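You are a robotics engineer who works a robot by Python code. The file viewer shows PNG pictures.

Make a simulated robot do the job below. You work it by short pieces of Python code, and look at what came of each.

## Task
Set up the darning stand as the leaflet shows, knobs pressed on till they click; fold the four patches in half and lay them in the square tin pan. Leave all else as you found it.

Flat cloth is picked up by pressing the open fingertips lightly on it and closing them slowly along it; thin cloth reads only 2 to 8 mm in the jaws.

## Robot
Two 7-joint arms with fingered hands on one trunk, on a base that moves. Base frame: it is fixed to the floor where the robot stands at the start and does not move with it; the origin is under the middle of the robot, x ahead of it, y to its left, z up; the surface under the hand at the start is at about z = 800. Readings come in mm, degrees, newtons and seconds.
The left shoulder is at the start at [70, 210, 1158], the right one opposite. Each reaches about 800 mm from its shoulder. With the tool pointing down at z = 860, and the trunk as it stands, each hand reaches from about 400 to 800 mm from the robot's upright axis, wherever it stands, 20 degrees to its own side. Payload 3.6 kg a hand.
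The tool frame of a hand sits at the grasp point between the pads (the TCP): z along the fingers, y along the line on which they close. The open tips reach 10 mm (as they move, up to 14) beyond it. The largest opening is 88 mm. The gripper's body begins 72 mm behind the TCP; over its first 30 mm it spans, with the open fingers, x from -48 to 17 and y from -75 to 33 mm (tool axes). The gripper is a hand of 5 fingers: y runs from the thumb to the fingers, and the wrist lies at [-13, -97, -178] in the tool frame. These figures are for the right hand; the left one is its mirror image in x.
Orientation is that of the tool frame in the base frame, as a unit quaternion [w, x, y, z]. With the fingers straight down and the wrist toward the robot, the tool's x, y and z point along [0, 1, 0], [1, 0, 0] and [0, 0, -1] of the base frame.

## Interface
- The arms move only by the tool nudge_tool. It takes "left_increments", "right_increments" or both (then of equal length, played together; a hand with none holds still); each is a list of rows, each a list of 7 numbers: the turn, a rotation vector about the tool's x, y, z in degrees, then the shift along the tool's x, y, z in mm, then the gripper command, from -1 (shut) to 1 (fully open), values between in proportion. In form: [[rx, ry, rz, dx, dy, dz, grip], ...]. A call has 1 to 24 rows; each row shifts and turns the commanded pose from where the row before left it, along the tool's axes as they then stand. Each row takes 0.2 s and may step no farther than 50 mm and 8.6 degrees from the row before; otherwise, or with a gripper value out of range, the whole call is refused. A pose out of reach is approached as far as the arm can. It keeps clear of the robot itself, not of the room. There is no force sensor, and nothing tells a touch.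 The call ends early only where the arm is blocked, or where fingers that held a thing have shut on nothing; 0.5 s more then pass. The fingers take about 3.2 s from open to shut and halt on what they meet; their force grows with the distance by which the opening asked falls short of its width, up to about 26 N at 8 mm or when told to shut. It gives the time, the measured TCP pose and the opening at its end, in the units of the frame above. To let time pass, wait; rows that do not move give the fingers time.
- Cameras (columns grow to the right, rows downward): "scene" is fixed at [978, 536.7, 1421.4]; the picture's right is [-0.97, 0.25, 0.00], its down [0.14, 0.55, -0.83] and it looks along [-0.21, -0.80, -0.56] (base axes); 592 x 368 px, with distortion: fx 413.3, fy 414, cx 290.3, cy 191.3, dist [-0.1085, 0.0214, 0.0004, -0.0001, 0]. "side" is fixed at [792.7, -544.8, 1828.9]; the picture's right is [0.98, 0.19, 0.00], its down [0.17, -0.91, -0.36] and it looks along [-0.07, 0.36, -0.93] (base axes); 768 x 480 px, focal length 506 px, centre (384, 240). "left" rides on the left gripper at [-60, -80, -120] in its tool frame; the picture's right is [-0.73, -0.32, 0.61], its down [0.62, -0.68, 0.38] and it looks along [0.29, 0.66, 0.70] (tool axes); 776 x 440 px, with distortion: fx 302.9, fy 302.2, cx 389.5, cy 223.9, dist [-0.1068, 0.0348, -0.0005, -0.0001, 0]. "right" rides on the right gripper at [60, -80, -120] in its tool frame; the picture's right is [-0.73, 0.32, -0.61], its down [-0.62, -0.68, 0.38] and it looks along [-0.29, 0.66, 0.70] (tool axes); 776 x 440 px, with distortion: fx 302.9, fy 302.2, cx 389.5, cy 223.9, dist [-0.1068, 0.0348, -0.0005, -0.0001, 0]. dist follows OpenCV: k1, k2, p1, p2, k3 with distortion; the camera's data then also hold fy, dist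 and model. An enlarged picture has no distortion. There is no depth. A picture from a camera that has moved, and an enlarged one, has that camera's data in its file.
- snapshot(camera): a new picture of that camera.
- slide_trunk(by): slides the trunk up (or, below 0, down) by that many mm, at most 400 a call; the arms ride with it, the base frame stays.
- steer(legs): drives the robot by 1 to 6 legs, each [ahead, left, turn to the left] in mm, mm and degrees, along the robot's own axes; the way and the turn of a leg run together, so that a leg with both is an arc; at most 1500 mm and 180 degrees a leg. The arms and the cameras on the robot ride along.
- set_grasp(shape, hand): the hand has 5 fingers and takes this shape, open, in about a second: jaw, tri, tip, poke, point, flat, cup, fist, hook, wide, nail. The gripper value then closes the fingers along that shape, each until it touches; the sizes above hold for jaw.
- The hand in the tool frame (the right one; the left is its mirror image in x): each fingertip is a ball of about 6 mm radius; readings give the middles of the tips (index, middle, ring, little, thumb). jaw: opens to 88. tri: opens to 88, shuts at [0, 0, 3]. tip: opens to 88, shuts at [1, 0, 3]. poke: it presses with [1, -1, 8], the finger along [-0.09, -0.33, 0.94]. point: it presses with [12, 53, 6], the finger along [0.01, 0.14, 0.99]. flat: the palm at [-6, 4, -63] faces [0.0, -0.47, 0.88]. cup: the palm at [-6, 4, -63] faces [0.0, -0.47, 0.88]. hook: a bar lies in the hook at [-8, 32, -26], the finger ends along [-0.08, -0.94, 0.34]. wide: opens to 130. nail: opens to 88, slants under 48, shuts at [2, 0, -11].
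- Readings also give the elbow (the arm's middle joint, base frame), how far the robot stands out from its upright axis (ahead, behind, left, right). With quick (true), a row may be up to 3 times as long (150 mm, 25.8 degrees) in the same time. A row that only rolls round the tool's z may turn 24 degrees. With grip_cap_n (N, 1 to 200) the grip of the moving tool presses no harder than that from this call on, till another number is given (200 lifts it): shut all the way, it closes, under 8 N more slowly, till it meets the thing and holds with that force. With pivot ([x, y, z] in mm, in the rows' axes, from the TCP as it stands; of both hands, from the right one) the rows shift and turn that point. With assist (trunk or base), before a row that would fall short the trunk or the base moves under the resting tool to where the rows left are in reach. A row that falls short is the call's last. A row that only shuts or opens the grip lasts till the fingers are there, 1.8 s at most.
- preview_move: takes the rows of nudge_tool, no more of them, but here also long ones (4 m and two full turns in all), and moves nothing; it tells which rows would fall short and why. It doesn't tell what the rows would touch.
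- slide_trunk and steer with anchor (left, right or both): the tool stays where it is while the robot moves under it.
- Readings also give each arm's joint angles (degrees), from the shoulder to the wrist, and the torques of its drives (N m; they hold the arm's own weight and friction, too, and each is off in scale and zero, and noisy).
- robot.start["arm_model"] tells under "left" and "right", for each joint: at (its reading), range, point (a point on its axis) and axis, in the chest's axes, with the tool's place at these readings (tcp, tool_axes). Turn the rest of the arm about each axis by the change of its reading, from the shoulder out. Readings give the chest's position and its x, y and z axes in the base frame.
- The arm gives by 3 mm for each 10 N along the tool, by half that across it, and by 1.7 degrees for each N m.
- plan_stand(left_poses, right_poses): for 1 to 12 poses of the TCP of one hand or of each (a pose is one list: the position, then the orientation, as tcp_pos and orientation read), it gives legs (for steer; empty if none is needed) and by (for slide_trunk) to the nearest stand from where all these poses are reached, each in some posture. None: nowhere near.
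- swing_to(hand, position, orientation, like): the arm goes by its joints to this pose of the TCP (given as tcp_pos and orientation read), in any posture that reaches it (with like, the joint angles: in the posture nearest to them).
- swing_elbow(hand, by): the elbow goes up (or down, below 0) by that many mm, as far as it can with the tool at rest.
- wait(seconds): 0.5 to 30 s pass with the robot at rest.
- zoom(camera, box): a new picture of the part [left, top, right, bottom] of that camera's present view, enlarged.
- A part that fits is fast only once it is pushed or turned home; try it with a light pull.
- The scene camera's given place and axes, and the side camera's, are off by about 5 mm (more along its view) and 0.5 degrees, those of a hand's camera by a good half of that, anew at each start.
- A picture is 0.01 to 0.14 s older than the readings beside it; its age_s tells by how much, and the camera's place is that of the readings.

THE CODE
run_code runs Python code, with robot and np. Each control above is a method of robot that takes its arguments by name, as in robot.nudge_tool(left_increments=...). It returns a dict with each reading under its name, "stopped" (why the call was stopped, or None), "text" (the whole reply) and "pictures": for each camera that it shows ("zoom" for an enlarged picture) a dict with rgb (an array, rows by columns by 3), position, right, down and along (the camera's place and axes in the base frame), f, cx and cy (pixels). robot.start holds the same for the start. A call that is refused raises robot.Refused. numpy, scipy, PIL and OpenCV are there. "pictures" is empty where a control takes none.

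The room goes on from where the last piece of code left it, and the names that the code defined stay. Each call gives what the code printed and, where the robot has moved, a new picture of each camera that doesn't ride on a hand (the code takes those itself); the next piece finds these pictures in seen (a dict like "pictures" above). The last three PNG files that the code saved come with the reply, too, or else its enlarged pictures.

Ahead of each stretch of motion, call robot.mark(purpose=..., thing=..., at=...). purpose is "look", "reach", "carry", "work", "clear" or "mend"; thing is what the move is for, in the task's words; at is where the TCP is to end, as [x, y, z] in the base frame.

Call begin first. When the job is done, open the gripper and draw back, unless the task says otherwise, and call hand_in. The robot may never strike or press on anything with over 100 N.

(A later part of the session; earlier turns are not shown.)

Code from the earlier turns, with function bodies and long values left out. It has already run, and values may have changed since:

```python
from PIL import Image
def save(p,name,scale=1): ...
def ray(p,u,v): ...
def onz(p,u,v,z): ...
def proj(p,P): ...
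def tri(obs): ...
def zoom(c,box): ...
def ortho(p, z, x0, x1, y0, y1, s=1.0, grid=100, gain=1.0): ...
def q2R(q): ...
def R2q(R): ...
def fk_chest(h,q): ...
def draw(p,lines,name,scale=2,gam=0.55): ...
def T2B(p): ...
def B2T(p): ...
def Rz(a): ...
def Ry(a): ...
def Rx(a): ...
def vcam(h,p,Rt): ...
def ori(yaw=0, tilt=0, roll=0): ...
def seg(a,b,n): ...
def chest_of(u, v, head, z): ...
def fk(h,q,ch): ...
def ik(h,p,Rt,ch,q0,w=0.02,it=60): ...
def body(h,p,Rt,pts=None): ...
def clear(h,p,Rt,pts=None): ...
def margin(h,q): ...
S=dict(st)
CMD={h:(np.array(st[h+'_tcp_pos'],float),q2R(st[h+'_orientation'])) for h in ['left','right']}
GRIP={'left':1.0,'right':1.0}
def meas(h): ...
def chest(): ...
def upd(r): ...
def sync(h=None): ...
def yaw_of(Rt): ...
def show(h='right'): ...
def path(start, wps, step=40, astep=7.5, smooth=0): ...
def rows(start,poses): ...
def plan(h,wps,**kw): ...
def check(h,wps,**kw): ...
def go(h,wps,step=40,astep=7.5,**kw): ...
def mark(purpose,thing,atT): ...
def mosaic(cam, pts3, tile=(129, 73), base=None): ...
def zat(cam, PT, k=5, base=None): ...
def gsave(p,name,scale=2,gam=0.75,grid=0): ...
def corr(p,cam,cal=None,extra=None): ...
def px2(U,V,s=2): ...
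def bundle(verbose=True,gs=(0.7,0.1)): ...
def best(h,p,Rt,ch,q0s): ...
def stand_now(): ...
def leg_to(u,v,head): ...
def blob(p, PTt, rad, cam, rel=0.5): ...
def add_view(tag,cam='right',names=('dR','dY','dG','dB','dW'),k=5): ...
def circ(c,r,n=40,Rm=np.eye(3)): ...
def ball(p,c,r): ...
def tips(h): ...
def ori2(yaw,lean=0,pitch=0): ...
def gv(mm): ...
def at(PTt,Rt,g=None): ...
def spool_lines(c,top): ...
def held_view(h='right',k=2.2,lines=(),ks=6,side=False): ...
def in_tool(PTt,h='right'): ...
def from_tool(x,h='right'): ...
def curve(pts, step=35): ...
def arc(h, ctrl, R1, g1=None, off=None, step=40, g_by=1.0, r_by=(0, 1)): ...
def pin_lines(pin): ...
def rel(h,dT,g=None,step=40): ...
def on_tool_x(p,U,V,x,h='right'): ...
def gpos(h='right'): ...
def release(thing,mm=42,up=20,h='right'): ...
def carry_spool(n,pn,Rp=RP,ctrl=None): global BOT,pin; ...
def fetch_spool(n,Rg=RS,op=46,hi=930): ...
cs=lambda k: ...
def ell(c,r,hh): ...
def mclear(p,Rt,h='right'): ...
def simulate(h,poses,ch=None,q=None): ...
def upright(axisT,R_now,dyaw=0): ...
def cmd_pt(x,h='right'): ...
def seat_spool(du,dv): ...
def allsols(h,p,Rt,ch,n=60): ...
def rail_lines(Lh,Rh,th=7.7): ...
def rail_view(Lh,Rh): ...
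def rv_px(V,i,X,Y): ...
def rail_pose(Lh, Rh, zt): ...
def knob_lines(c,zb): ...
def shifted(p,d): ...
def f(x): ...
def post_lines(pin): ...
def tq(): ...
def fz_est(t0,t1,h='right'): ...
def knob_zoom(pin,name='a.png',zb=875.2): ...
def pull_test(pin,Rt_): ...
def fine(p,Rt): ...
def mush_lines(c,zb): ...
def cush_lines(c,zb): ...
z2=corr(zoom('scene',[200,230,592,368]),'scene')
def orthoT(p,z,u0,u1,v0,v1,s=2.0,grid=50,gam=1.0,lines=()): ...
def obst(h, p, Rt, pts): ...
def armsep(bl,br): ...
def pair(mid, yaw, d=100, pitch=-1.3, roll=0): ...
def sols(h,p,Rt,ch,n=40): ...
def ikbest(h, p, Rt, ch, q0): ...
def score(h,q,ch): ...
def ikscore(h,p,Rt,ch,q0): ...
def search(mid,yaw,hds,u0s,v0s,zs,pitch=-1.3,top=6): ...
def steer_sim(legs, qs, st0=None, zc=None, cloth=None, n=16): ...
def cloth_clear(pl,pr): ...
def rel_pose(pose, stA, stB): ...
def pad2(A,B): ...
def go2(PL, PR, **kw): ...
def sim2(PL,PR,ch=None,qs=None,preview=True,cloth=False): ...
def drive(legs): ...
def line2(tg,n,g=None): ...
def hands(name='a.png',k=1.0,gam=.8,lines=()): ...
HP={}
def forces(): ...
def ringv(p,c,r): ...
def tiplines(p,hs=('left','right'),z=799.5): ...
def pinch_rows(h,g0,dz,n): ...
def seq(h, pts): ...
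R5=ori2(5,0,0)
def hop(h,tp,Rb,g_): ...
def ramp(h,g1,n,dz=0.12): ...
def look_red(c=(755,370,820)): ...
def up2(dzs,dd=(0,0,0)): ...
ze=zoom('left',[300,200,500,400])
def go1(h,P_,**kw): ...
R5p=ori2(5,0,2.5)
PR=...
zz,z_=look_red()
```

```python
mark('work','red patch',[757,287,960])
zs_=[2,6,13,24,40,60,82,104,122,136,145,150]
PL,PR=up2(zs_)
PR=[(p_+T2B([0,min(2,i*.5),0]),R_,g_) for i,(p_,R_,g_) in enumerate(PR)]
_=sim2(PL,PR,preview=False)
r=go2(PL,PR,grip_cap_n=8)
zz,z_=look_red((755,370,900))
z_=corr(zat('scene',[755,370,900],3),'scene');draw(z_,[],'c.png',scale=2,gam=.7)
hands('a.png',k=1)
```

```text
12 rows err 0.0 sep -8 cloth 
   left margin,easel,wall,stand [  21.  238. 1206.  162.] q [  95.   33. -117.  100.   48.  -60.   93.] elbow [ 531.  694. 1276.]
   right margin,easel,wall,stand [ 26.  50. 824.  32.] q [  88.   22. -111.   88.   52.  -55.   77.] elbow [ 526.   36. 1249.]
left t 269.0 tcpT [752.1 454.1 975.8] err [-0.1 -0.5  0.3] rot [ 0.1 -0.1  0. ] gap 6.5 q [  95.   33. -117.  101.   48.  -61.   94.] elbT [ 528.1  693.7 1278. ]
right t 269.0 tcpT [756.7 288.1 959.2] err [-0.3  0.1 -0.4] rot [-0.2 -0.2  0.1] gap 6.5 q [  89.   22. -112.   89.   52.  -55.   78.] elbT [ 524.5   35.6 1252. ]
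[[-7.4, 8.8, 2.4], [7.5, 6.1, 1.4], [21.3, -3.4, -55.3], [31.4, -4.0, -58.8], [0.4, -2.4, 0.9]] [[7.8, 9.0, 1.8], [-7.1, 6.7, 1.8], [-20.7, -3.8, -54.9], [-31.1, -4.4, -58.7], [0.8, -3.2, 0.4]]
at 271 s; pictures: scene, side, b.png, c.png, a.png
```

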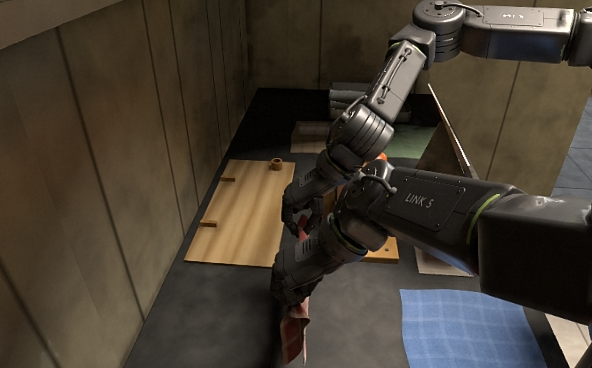

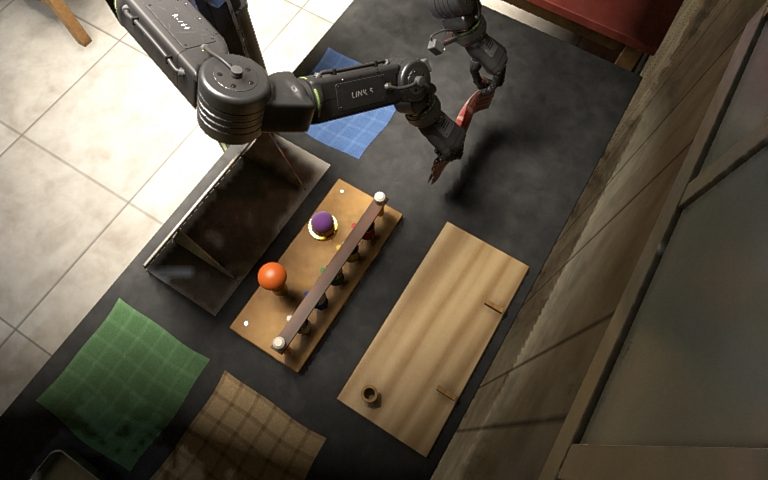

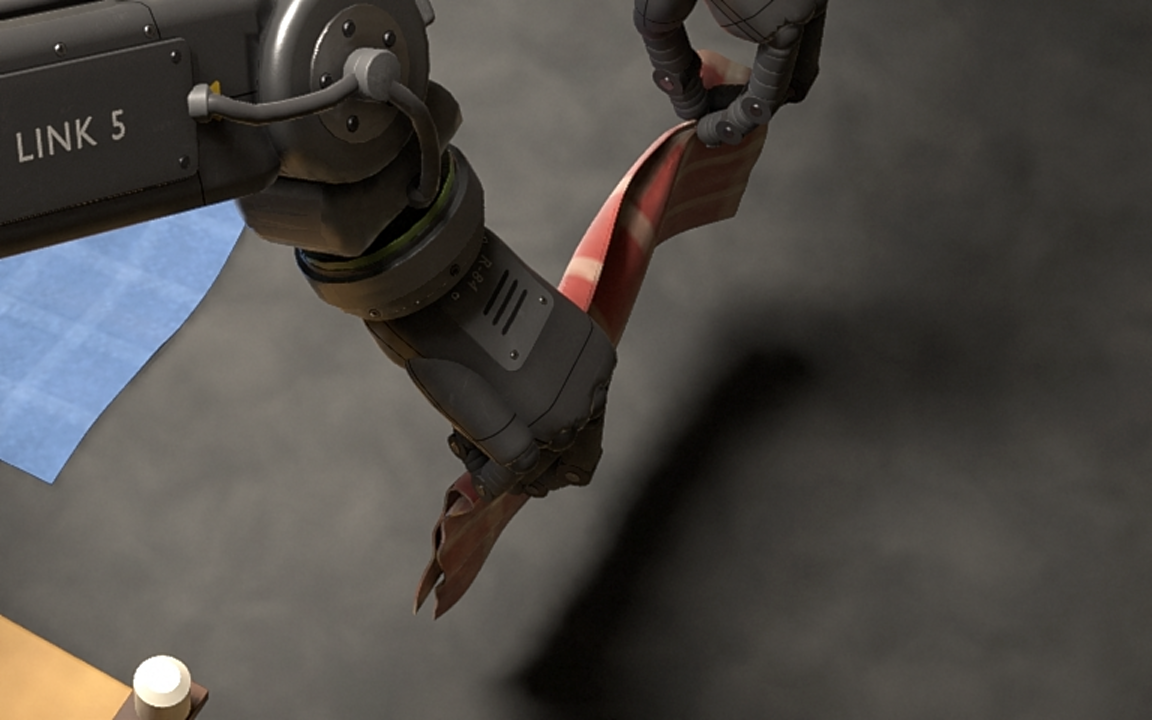

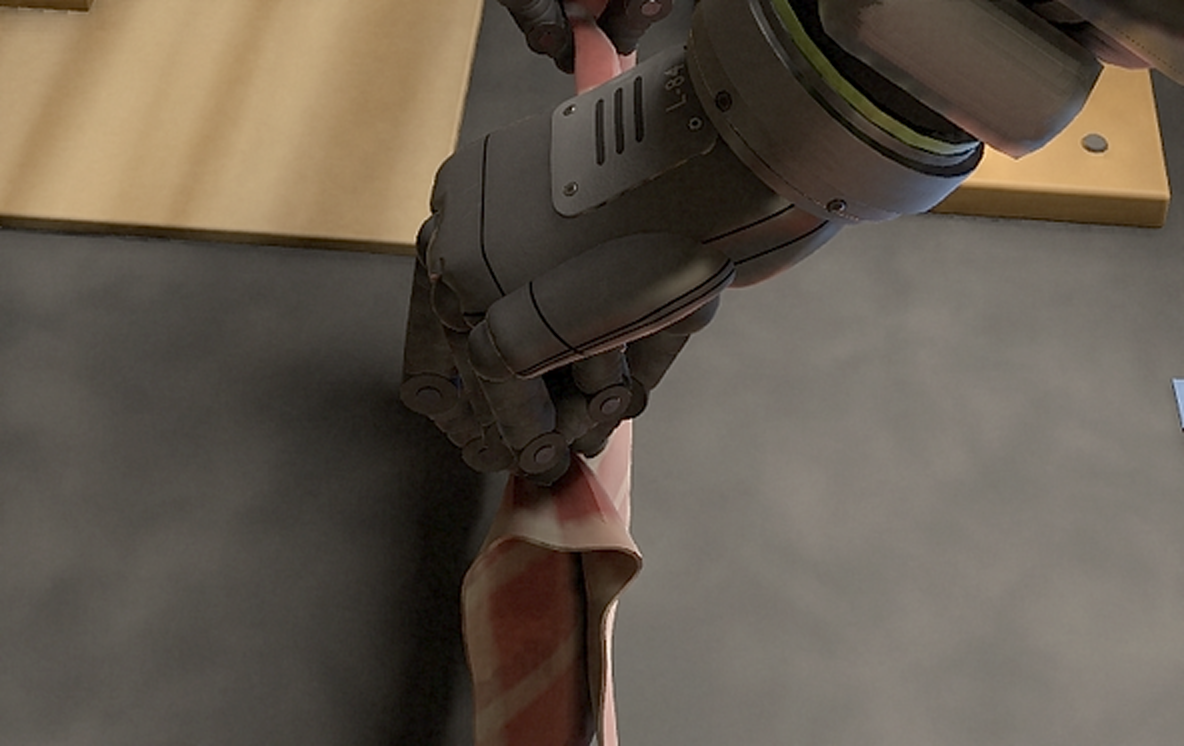

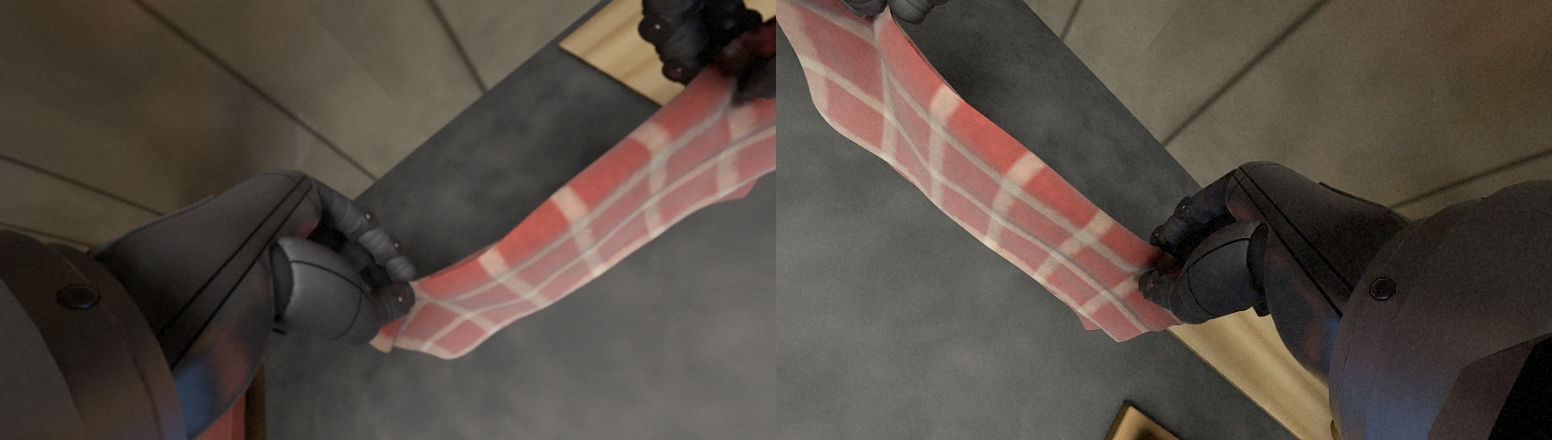

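```python
for nm,(a_,b_) in {'near right':((414,614),(343,342)),'far right':((435,619),(310,330))}.items():
    X,res_=tri([(zz,*px2(*a_,1.5)),(HP['right'],*b_)]);print(nm,B2T(X),res_)
sc=corr(zoom('scene',[240,270,350,368]),'scene');draw(sc,[],'a.png',scale=2,gam=.6)
zl=corr(zoom('left',[340,220,620,400]),'left');draw(zl,[],'b.png',scale=1.6,gam=.7)
zr_=corr(zoom('right',[190,220,470,400]),'right');draw(zr_,[],'c.png',scale=1.6,gam=.7)
```

```text
near right [748.3 254.  870.9] [0.9, 0.9]
far right [750.4 272.  839.7] [0.4, 0.4]
at 271 s; pictures: a.png, b.png, c.png
```

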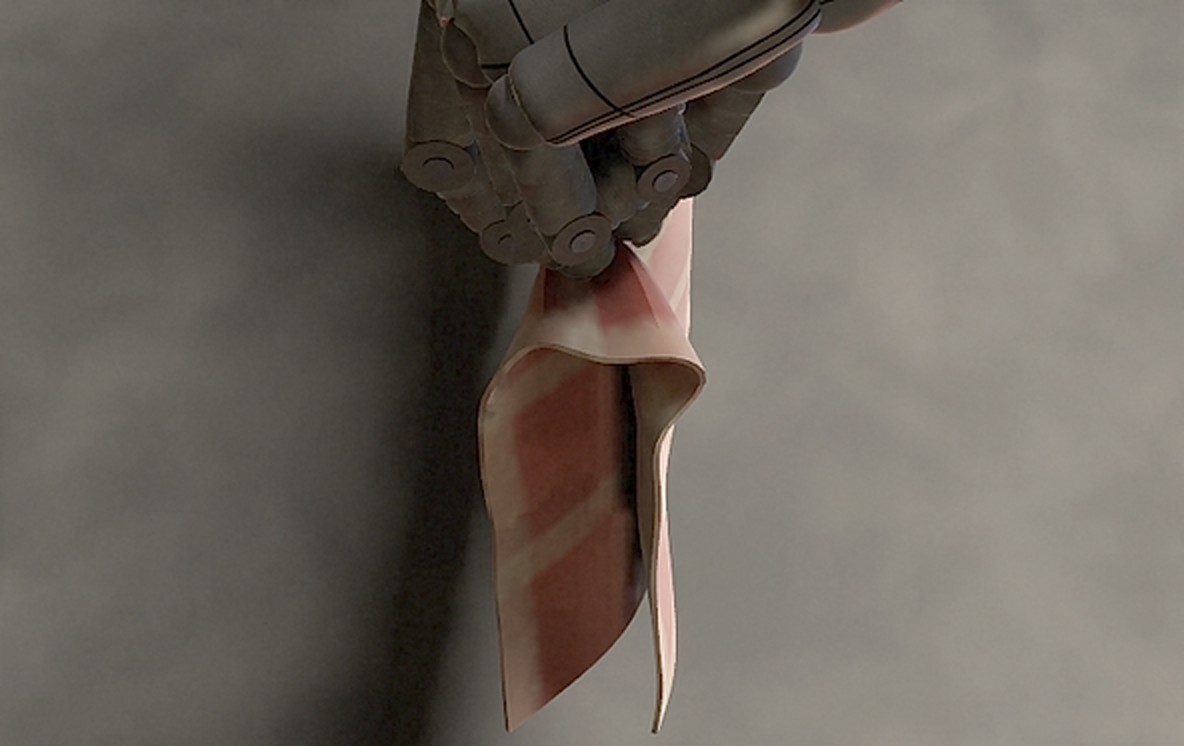

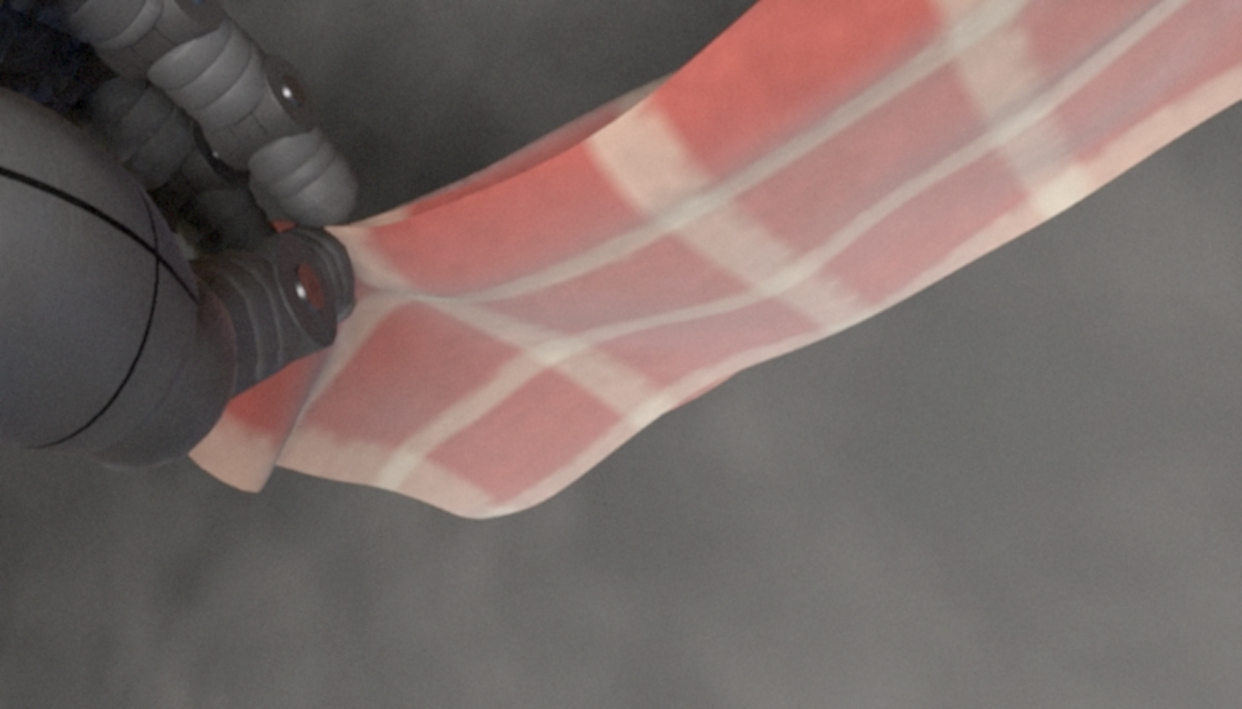

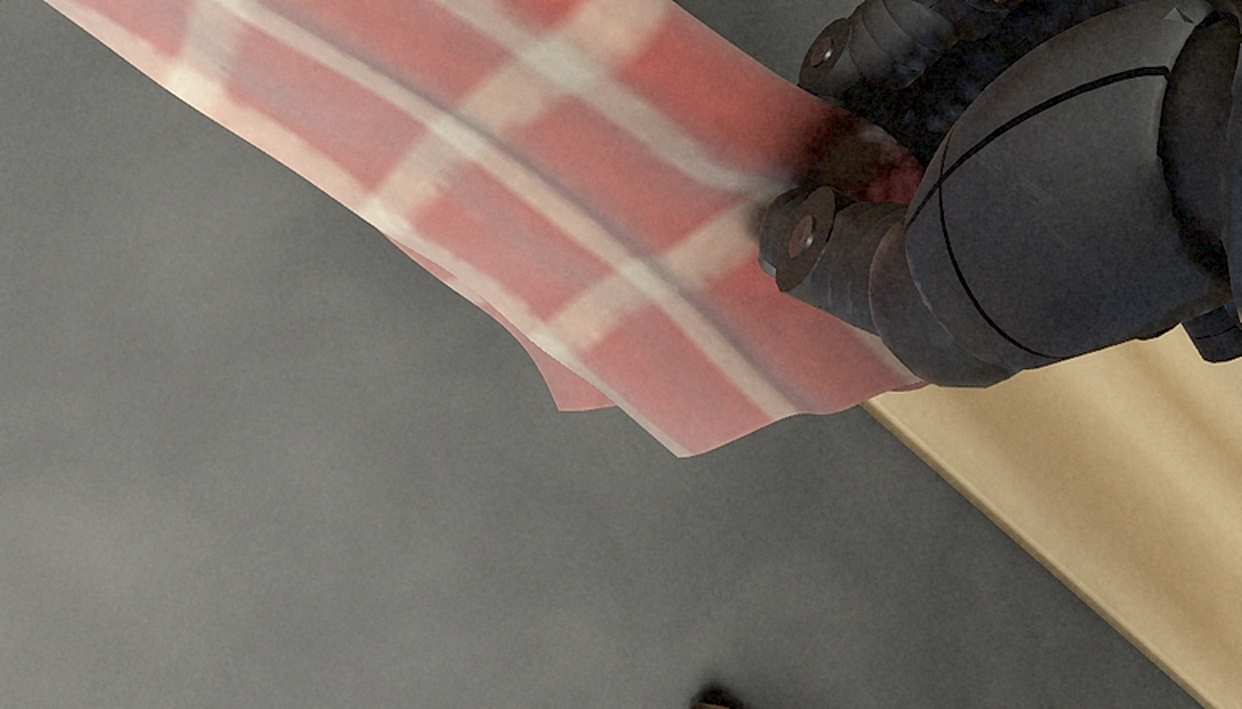

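```python
X,res_=tri([(sc,*px2(657,734,2)),(zl,*px2(480,519,1.6))]);print('near left',B2T(X),res_)
X,res_=tri([(sc,*px2(508,731,2)),(zz,*px2(734,216,1.5))]);print('far left',B2T(X),res_)
X,res_=tri([(sc,*px2(704,372,2)),(zl,*px2(260,491,1.6))]);print('top left near',B2T(X),res_)
print(B2T(meas('left')[0]),B2T(meas('right')[0]))
zq=corr(zoom('side',[400,130,480,195]),'side');draw(zq,[],'a.png',scale=1.5,gam=.5)
zq=corr(zoom('side',[440,60,520,135]),'side');draw(zq,[],'b.png',scale=1.5,gam=.5)
```

```text
near left [739.3 493.9 864.3] [0.1, 0.1]
far left [768.9 497.2 866. ] [0.1, 0.1]
top left near [732.4 481.2 958.8] [0.5, 0.5]
[752.1 454.1 975.8] [756.7 288.1 959.2]
at 271 s; pictures: a.png, b.png
```

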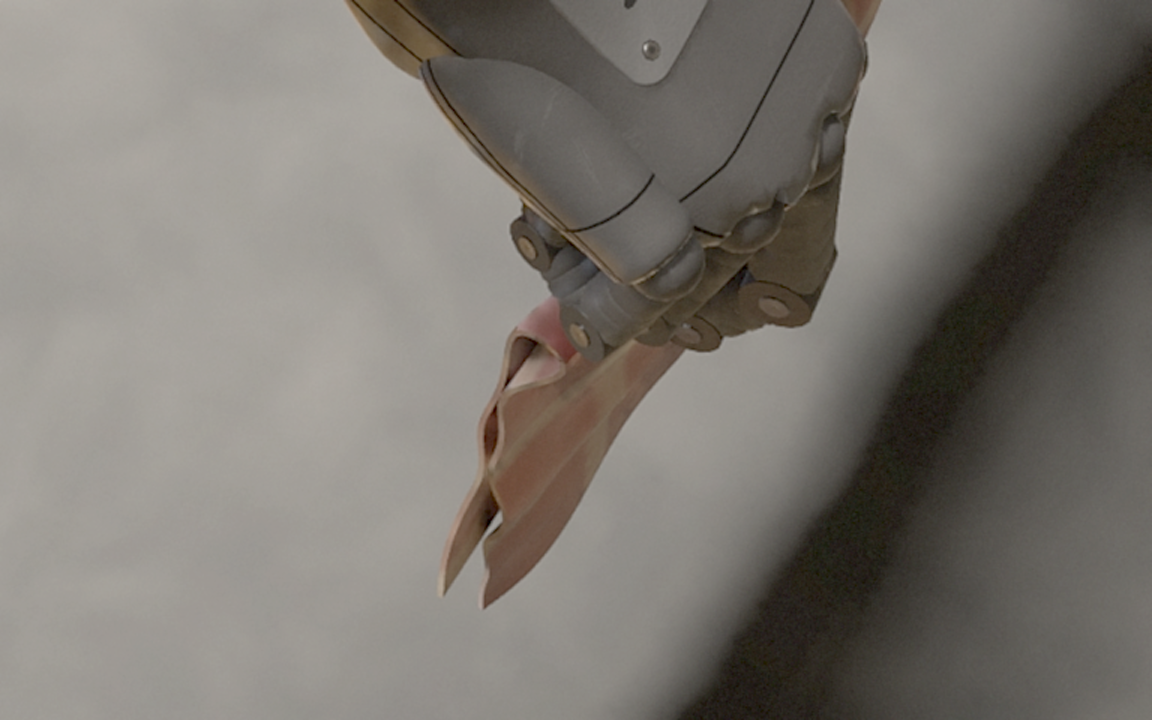

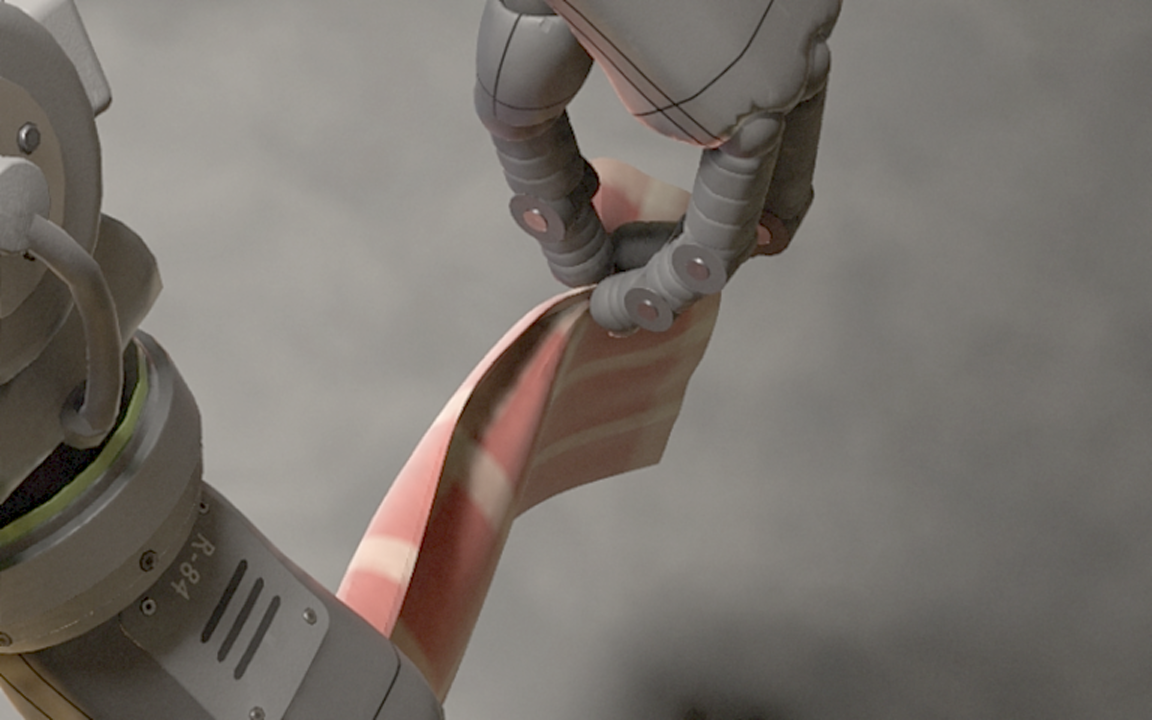

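```python
def bez(pts,n,ease=True):
    pts=np.array(pts,float);x=np.arange(1,n+1)/n;e=0.45*x+0.55*(3*x*x-2*x**3) if ease else x
    c=[p_[None,:]+0*e[:,None] for p_ in pts]
    while len(c)>1: c=[a_*(1-e[:,None])+b_*e[:,None] for a_,b_ in zip(c[:-1],c[1:])]
    return c[0],e
def rigid(ctrl,dyaw,n,dpitch=0,start=None,r_by=(0,1)):
    # both hands as one bar: its middle runs along the curve, it turns about the upright
    st=start or CMD;m0=(st['left'][0]+st['right'][0])/2;c_,e=bez([B2T(m0)]+list(ctrl),n);out={'left':[],'right':[]}
    for x,t in zip(c_,e):
        tr=np.clip((t-r_by[0])/(r_by[1]-r_by[0]),0,1);M_=Rz(dyaw*tr)
        for h in out: out[h].append((T2B(x)+M_@(st[h][0]-m0),M_@st[h][1]@Rx(dpitch*tr),GRIP[h]))
    return out['left'],out['right']
def lay_rows(fzL,fzR,uL,uR,yawL,yawR,pitches,g=-1):
    return ([(T2B([uL,-f_,z_]),ori2(yawL,0,pt),g) for (f_,z_),pt in zip(fzL,pitches)],
            [(T2B([uR,-f_,z_]),ori2(yawR,0,pt),g) for (f_,z_),pt in zip(fzR,pitches)])
now=stand_now()
for stP in [(205,-290,-55),(200,-320,-52),(200,-300,-60)]:
    print(stP)
    hov=T2B([574.5,-590,1095]);midA=B2T(rel_pose((hov,np.eye(3)),stP,now)[0]);dy=-90-(stP[2]-now[2]);print(' mid here',midA,dy)
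    m0=B2T((CMD['left'][0]+CMD['right'][0])/2)
    PL,PR=rigid([m0+[0,0,70],midA],dy,8,dpitch=10)
    qs=sim2(PL,PR,preview=False,cloth=True)
    print(steer_sim([leg_to(*stP)],qs,cloth=True))
    st={'left':rel_pose(PL[-1],now,stP),'right':rel_pose(PR[-1],now,stP)}
    A_,B_=rigid([[574.5,-600,1020],[574.5,-630,950]],0,6,start=st)
    fzL=[(630,913),(655,904),(690,880),(725,848),(747,824),(755,817)];fzR=[(650,919),(658,900),(672,880),(700,853),(728,826),(737,815)]
    C_,D_=lay_rows(fzL,fzR,657,493,-85,-85,[10,10,12,14,15,15])
    _=sim2(A_+C_,B_+D_,chest_of(*stP,1268),qs)
```

```text
(205, -290, -55)
 mid here [ 638.8  462.8 1095. ] -37.5
8 rows err 0.0 sep -8 cloth 78
   left margin,easel,wall,stand [  23.  247. 1210.  241.] q [ 114.   56. -115.  111.   90.  -56.   25.] elbow [ 446.  790. 1336.]
   right margin,easel,wall,stand [  1. 140. 825.  93.] q [ 116.    2. -111.  106.   92.  -80.  130.] elbow [ 517.  146. 1395.]
({'left': [154.0, 185.0, 185.0], 'right': [130.0, 104.0, 141.0]}, 47, 'umax', 266, array([ 205. , -290.1,  -55. ]))
12 rows err 0.0 sep -11 cloth 
   left margin,easel,wall,stand [ 17. 135.  17. 264.] q [  67.    2. -107.   19.  106.  -42.  -16.] elbow [ 563. -464. 1142.]
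   right margin,easel,wall,stand [  3. 320.  33. 366.] q [  82.    1. -134.   68.   73.  -52.  114.] elbow [ 260. -702. 1208.]
(200, -320, -52)
 mid here [ 624.4  461.7 1095. ] -40.5
8 rows err 0.0 sep -8 cloth 77
   left margin,easel,wall,stand [  23.  247. 1211.  241.] q [ 115.   57. -116.  113.   90.  -56.   23.] elbow [ 442.  793. 1336.]
   right margin,easel,wall,stand [  1. 140. 825.  93.] q [ 118.    0. -111.  108.   94.  -80.  136.] elbow [ 513.  153. 1403.]
({'left': [156.0, 185.0, 179.0], 'right': [115.0, 85.0, 141.0]}, 47, 'umax', 262, array([ 200. , -320.1,  -52. ]))
12 rows err 0.0 sep -11 cloth 
   left margin,easel,wall,stand [ 25. 143.  17. 270.] q [  70.    8. -111.   35.  101.  -38.   -6.] elbow [ 595. -459. 1154.]
   right margin,easel,wall,stand [  3. 320.  33. 366.] q [  85.    1. -137.   75.   72.  -52.  123.] elbow [ 276. -732. 1221.]
(200, -300, -60)
 mid here [ 621.7  512.3 1095. ] -32.5
8 rows err 0.0 sep -8 cloth 78
   left margin,easel,wall,stand [  22.  247. 1210.  241.] q [ 118.   66. -118.  116.   88.  -59.   25.] elbow [ 401.  824. 1323.]
   right margin,easel,wall,stand [  1. 141. 825.  93.] q [ 116.   -5. -109.  100.   92.  -80.  128.] elbow [ 516.  184. 1390.]
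({'left': [153.0, 184.0, 190.0], 'right': [136.0, 113.0, 141.0]}, 47, 'umax', 272, array([ 200. , -300.1,  -60. ]))
12 rows err 0.0 sep -11 cloth 
   left margin,easel,wall,stand [ 22. 149.  17. 278.] q [  73.   18. -115.   44.  100.  -35.    1.] elbow [ 620. -461. 1167.]
   right margin,easel,wall,stand [  3. 320.  33. 366.] q [  80.   -7. -133.   61.   76.  -53.  109.] elbow [ 251. -688. 1199.]
at 271 s; pictures: none, as the robot has not moved
```

```python
def to_robot(P,st=(163.86,71.87,40.9)):
    return Rz(-st[2])@(B2T(P)-[st[0],st[1],0])
o_=to_robot(np.array(z2['position']));print(o_)
ln={}
for nm,pp in {'rail1':[(995,325),(1060,160)],'rail2':[(1102,390),(1170,240)],'right side':[(925,330),(995,150)],'left side':[(1078,628),(1180,462)]}.items():
    for U,V_ in pp:
        d_=ray(z2,*px2(U,V_,2))[0];d_=Rz(-40.9)@B2T(d_);sl=d_[0]/d_[1];ln[nm]=sl
        print(nm,[(y_,round(o_[0]+sl*(y_-o_[1])),round(o_[2]+d_[2]/d_[1]*(y_-o_[1]))) for y_ in (-150,-100,-50,0,50,100,150)])
for hd in (0,-30,-55):
    ps=pair([900,-300,900],hd)
    q_=[[*map(float,ps[h][0]),*R2q(ps[h][1])] for h in ('left','right')]
    r=robot.plan_stand(left_poses=[q_[0]],right_poses=[q_[1]]);print(hd,r['text'][:300])
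```

```text
[ 929.9  222.9 1417.9]
rail1 [(-150, -457, 415), (-100, -271, 550), (-50, -85, 684), (0, 101, 819), (50, 287, 953), (100, 473, 1087), (150, 659, 1222)]
rail1 [(-150, -421, 681), (-100, -240, 780), (-50, -59, 878), (0, 122, 977), (50, 303, 1076), (100, 484, 1175), (150, 666, 1274)]
rail2 [(-150, -1196, -130), (-100, -911, 77), (-50, -626, 285), (0, -341, 492), (50, -56, 700), (100, 229, 908), (150, 514, 1115)]
rail2 [(-150, -1100, 259), (-100, -828, 414), (-50, -556, 570), (0, -284, 725), (50, -11, 881), (100, 261, 1036), (150, 533, 1191)]
right side [(-150, -233, 526), (-100, -77, 645), (-50, 78, 765), (0, 234, 884), (50, 390, 1004), (100, 546, 1124), (150, 702, 1243)]
right side [(-150, -220, 772), (-100, -66, 859), (-50, 88, 945), (0, 242, 1032), (50, 396, 1118), (100, 551, 1205), (150, 705, 1292)]
left side [(-150, -2679, -2115), (-100, -2195, -1642), (-50, -1712, -1168), (0, -1228, -694), (50, -744, -221), (100, -260, 253), (150, 224, 727)]
left side [(-150, -2613, -1253), (-100, -2138, -895), (-50, -1663, -537), (0, -1188, -179), (50, -713, 179), (100, -238, 537), (150, 237, 896)]
0 legs: [[150.0, -600.0, 0.0]]
by: 0.0
-30 legs: [[150.0, -750.0, 0.0]]
by: -200.0
-55 legs: None
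by: None
at 271 s; pictures: scene, side
```

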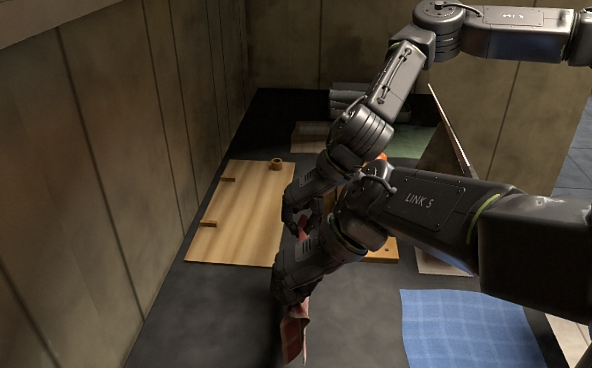

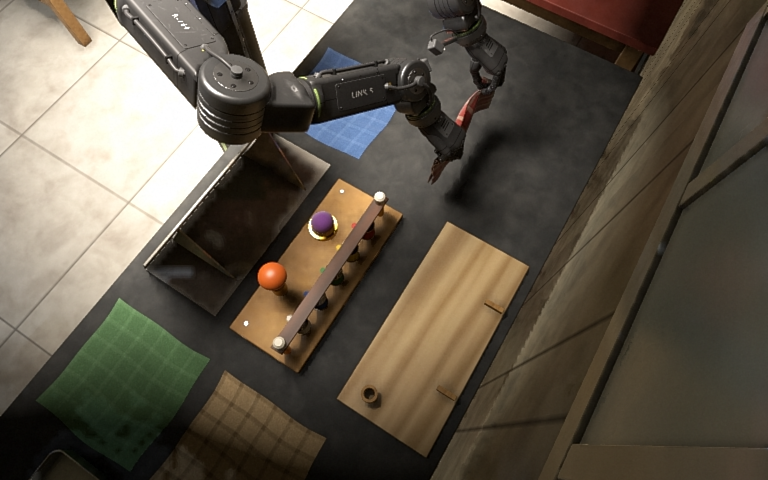

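```python
for stP in [(185,-330,-55),(190,-330,-60)]:
    print(stP)
    m0=B2T((CMD['left'][0]+CMD['right'][0])/2);dy=-90-(stP[2]-now[2])
    PL,PR=rigid([m0+[0,0,70],[700,420,1088]],-12,6,dpitch=6)
    qs=sim2(PL,PR,preview=False,cloth=True)
    print(steer_sim([leg_to(*stP)],qs,cloth=True))
    st={'left':rel_pose(PL[-1],now,stP),'right':rel_pose(PR[-1],now,stP)};m1=B2T((st['left'][0]+st['right'][0])/2);print(m1)
    A_,B_=rigid([[580,-630,1020],[574.5,-630,950]],dy+12,6,start=st,dpitch=4)
    fzL=[(630,913),(655,904),(690,880),(725,848),(747,824),(755,817)];fzR=[(650,919),(658,900),(672,880),(700,853),(728,826),(737,815)]
    C_,D_=lay_rows(fzL,fzR,657,493,-85,-85,[10,10,12,14,15,15])
    _=sim2(A_+C_,B_+D_,chest_of(*stP,1268),qs)
```

```text
(185, -330, -55)
6 rows err 0.0 sep -8 cloth 79
   left margin,easel,wall,stand [  19.  246. 1208.  243.] q [ 112.   48. -114.  111.   72.  -62.   64.] elbow [ 476.  760. 1339.]
   right margin,easel,wall,stand [  3. 144. 824.  94.] q [ 102.   18. -103.  101.   70.  -78.   91.] elbow [ 529.   59. 1322.]
({'left': [156.0, 118.0, 176.0], 'right': [180.0, 2.0, 141.0]}, 40, 'umax', 260, array([ 185. , -330.1,  -55. ]))
[ 557.8 -704.6 1088. ]
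12 rows err 0.0 sep -11 cloth 
   left margin,easel,wall,stand [ 22. 153.  17. 280.] q [  72.   16. -114.   44.  100.  -36.   -2.] elbow [ 609. -462. 1164.]
   right margin,easel,wall,stand [  1. 324.   7. 374.] q [  77.   -0. -124.   68.   65.  -61.  116.] elbow [ 243. -732. 1184.]
(190, -330, -60)
6 rows err 0.0 sep -8 cloth 79
   left margin,easel,wall,stand [  19.  246. 1208.  243.] q [ 112.   48. -114.  111.   72.  -62.   64.] elbow [ 476.  760. 1339.]
   right margin,easel,wall,stand [  3. 144. 824.  94.] q [ 102.   18. -103.  101.   70.  -78.   91.] elbow [ 529.   59. 1322.]
({'left': [153.0, 77.0, 178.0], 'right': [183.0, 3.0, 142.0]}, 40, 'umax', 270, array([ 190. , -330.1,  -60. ]))
[ 528.7 -735.7 1088. ]
12 rows err 0.0 sep -11 cloth 
   left margin,easel,wall,stand [ 22. 165.  17. 292.] q [  75.   25. -118.   55.   96.  -32.    8.] elbow [ 637. -468. 1181.]
   right margin,easel,wall,stand [  1. 324.  11. 374.] q [  75.   -6. -123.   63.   66.  -61.  111.] elbow [ 236. -715. 1177.]
at 271 s; pictures: none, as the robot has not moved
```

```python
stP=(185,-325,-55);dy=-90-(stP[2]-now[2])
for mid_,d1,pt in [([650,470,1088],-28,15),([670,480,1088],-25,15),([660,490,1088],-30,18),([680,500,1088],-25,15)]:
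    print(mid_,d1,pt)
    PL,PR=rigid([m0+[0,0,70],mid_],d1,8,dpitch=pt)
    qs=sim2(PL,PR,preview=False,cloth=True)
    print(steer_sim([leg_to(*stP)],qs,cloth=True))
    st={'left':rel_pose(PL[-1],now,stP),'right':rel_pose(PR[-1],now,stP)};m1=B2T((st['left'][0]+st['right'][0])/2);print(m1)
    A_,B_=rigid([[580,-625,1020],[574.5,-630,950]],dy-d1,6,start=st,dpitch=10-pt)
    C_,D_=lay_rows(fzL,fzR,657,493,-85,-85,[10,10,12,14,15,15])
    _=sim2(A_+C_,B_+D_,chest_of(*stP,1268),qs)
```

```text
[650, 470, 1088] -28 15
8 rows err 0.0 sep -8 cloth 78
   left margin,easel,wall,stand [  19.  247. 1210.  241.] q [ 113.   55. -115.  109.   89.  -62.   34.] elbow [ 451.  787. 1335.]
   right margin,easel,wall,stand [  1. 141. 826.  93.] q [ 109.    6. -107.  101.   88.  -80.  115.] elbow [ 530.  121. 1358.]
({'left': [156.0, 162.0, 178.0], 'right': [141.0, 43.0, 129.0]}, 40, 'umax', 259, array([ 185. , -325.1,  -55. ]))
[ 567.  -629.5 1088. ]
12 rows err 0.0 sep -11 cloth 
   left margin,easel,wall,stand [ 22. 151.  17. 277.] q [  71.   15. -112.   41.  100.  -37.   -4.] elbow [ 603. -461. 1160.]
   right margin,easel,wall,stand [  2. 324.  33. 374.] q [  79.   -2. -128.   67.   69.  -58.  116.] elbow [ 250. -725. 1194.]
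[670, 480, 1088] -25 15
8 rows err 0.0 sep -8 cloth 79
   left margin,easel,wall,stand [  19.  247. 1209.  240.] q [ 113.   54. -115.  105.   89.  -62.   33.] elbow [ 453.  785. 1333.]
   right margin,easel,wall,stand [  1. 142. 826.  93.] q [ 106.    5. -106.   95.   86.  -80.  107.] elbow [ 534.  127. 1347.]
({'left': [156.0, 158.0, 188.0], 'right': [163.0, 44.0, 129.0]}, 40, 'umax', 259, array([ 185. , -325.1,  -55. ]))
[ 587.1 -639.3 1088. ]
12 rows err 0.0 sep -11 cloth 
   left margin,easel,wall,stand [ 22. 151.  17. 277.] q [  71.   15. -112.   41.  100.  -37.   -4.] elbow [ 603. -461. 1160.]
   right margin,easel,wall,stand [  2. 324.  33. 374.] q [  78.   -1. -127.   67.   68.  -59.  116.] elbow [ 247. -726. 1190.]
[660, 490, 1088] -30 18
8 rows err 0.0 sep -8 cloth 78
   left margin,easel,wall,stand [  17.  248. 1210.  241.] q [ 112.   54. -114.  103.   93.  -64.   25.] elbow [ 455.  784. 1333.]
   right margin,easel,wall,stand [  1. 142. 826.  93.] q [ 107.    3. -106.   94.   91.  -80.  113.] elbow [ 532.  139. 1352.]
({'left': [156.0, 161.0, 187.0], 'right': [158.0, 53.0, 127.0]}, 40, 'umax', 259, array([ 185. , -325.1,  -55. ]))
[ 589.  -625.3 1088. ]
12 rows err 0.0 sep -11 cloth 
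   left margin,easel,wall,stand [ 20. 151.  17. 277.] q [  71.   15. -112.   41.   99.  -37.   -4.] elbow [ 603. -461. 1160.]
   right margin,easel,wall,stand [  2. 324.  33. 374.] q [  80.   -2. -129.   67.   70.  -57.  116.] elbow [ 251. -724. 1196.]
[680, 500, 1088] -25 15
8 rows err 0.0 sep -8 cloth 79
   left margin,easel,wall,stand [  19.  247. 1209.  240.] q [ 112.   55. -115.  102.   91.  -62.   28.] elbow [ 449.  789. 1330.]
   right margin,easel,wall,stand [  1. 142. 826.  93.] q [ 106.    1. -106.   89.   87.  -80.  105.] elbow [ 535.  149. 1344.]
({'left': [156.0, 162.0, 193.0], 'right': [181.0, 56.0, 130.0]}, 40, 'umax', 259, array([ 185. , -325.1,  -55. ]))
[ 609.1 -635.1 1088. ]
12 rows err 0.0 sep -11 cloth 
   left margin,easel,wall,stand [ 22. 151.  17. 277.] q [  71.   15. -112.   41.  100.  -37.   -4.] elbow [ 603. -461. 1160.]
   right margin,easel,wall,stand [  2. 324.  33. 374.] q [  79.   -1. -127.   67.   68.  -59.  116.] elbow [ 248. -725. 1191.]
at 271 s; pictures: none, as the robot has not moved
```

```python
stP=(188,-302,-57);dy=-90-(stP[2]-now[2]);d1=-28;pt=14
PL,PR=rigid([m0+[0,0,70],[665,485,1088]],d1,8,dpitch=pt)
qs=sim2(PL,PR,cloth=True)
mark('carry','red patch',[493,-737,815])
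r=go2(PL,PR,grip_cap_n=8)
q2={h:np.array(S[h+'_joint angles'],float) for h in ('left','right')}
print(steer_sim([leg_to(*stP)],q2,cloth=True),leg_to(*stP))
hands('a.png',k=1)
```

```text
8 rows err 0.0 sep -8 cloth 78
   left margin,easel,wall,stand [  20.  247. 1210.  241.] q [ 113.   55. -115.  105.   90.  -61.   29.] elbow [ 448.  789. 1332.]
   right margin,easel,wall,stand [  1. 141. 826.  93.] q [ 108.    3. -107.   96.   87.  -80.  113.] elbow [ 531.  138. 1356.]
every row is in reach
left fingertips at the last pose, as now bent (base frame): [[856.0, 263.0, 1092.0], [864.0, 276.0, 1093.0], [876.0, 282.0, 1151.0], [884.0, 289.0, 1154.0], [853.0, 275.0, 1097.0]]
right fingertips at the last pose, as now bent (base frame): [[743.0, 161.0, 1075.0], [731.0, 151.0, 1076.0], [726.0, 138.0, 1134.0], [719.0, 131.0, 1138.0], [731.0, 164.0, 1080.0]]
left t 272.7 tcpT [ 702.2  559.4 1095.7] err [ 0.2 -0.2 -0.2] rot [-0.   0.   0.1] gap 6.5 q [ 113.   56. -115.  106.   89.  -61.   30.] elbT [ 446.   788.8 1332. ]
right t 272.7 tcpT [ 627.8  410.4 1079.7] err [-0.2  0.  -0.4] rot [-0.1 -0.2  0.2] gap 6.5 q [ 117.   -0. -116.   96.   95.  -71.  113.] elbT [ 514.3  152.6 1395. ]
({'left': [155.0, 166.0, 188.0], 'right': [156.0, 96.0, 131.0]}, 41, 'umax', 261, array([ 188. , -302.1,  -57. ])) [348.2032483899549, -583.8043511869612, -54.5]
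at 274 s; pictures: scene, side, a.png
```

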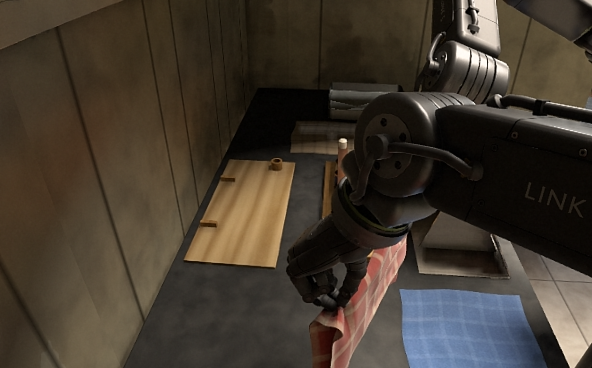

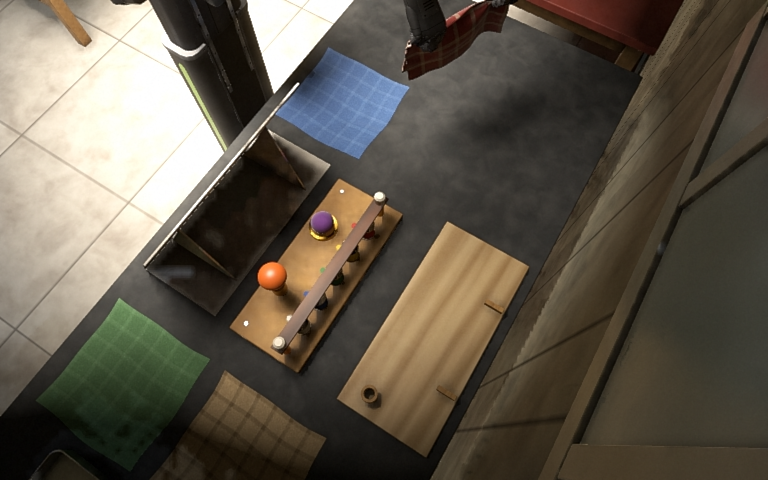

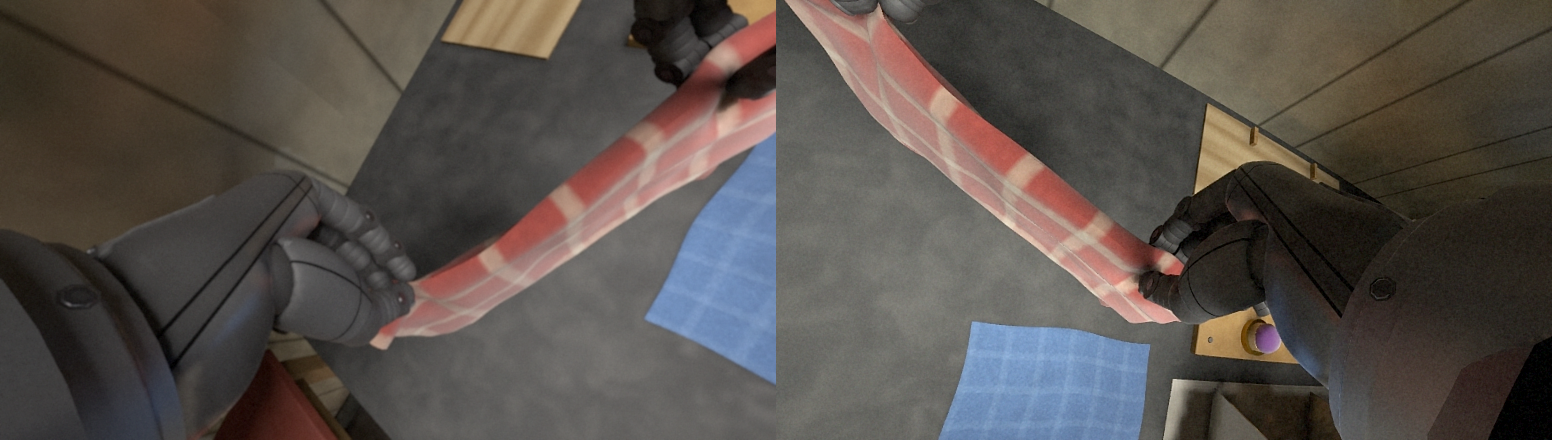

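```python
zb=corr(zat('side',[443,381,800],3.2),'side')
Image.fromarray(orthoT(zb,799.5,300,590,235,525,s=3,grid=20,gam=.9)).save('b.png')
drive([leg_to(*stP)]);GRIP['left']=GRIP['right']=-1
show('left');show('right')
hands('a.png',k=1,gam=.6)
zp=corr(zoom('scene',[290,40,450,150]),'scene');draw(zp,[],'c.png',scale=2,gam=.55)
```

```text
stand [ 181.6 -319.1  -56.8] chest z 1268.1
left t 278.8 tcpT [ 659.  -626.2 1095.9] err [0. 0. 0.] rot [0. 0. 0.] gap 6.5 q [ 113.   56. -115.  106.   89.  -61.   30.] elbT [ 696.3 -284.3 1332. ]
right t 278.8 tcpT [ 494.6 -652.2 1079.9] err [0. 0. 0.] rot [0. 0. 0.] gap 6.5 q [ 117.   -0. -116.   96.   95.  -71.  113.] elbT [ 219.6 -710.3 1395. ]
at 280 s; pictures: scene, side, b.png, a.png, c.png
```

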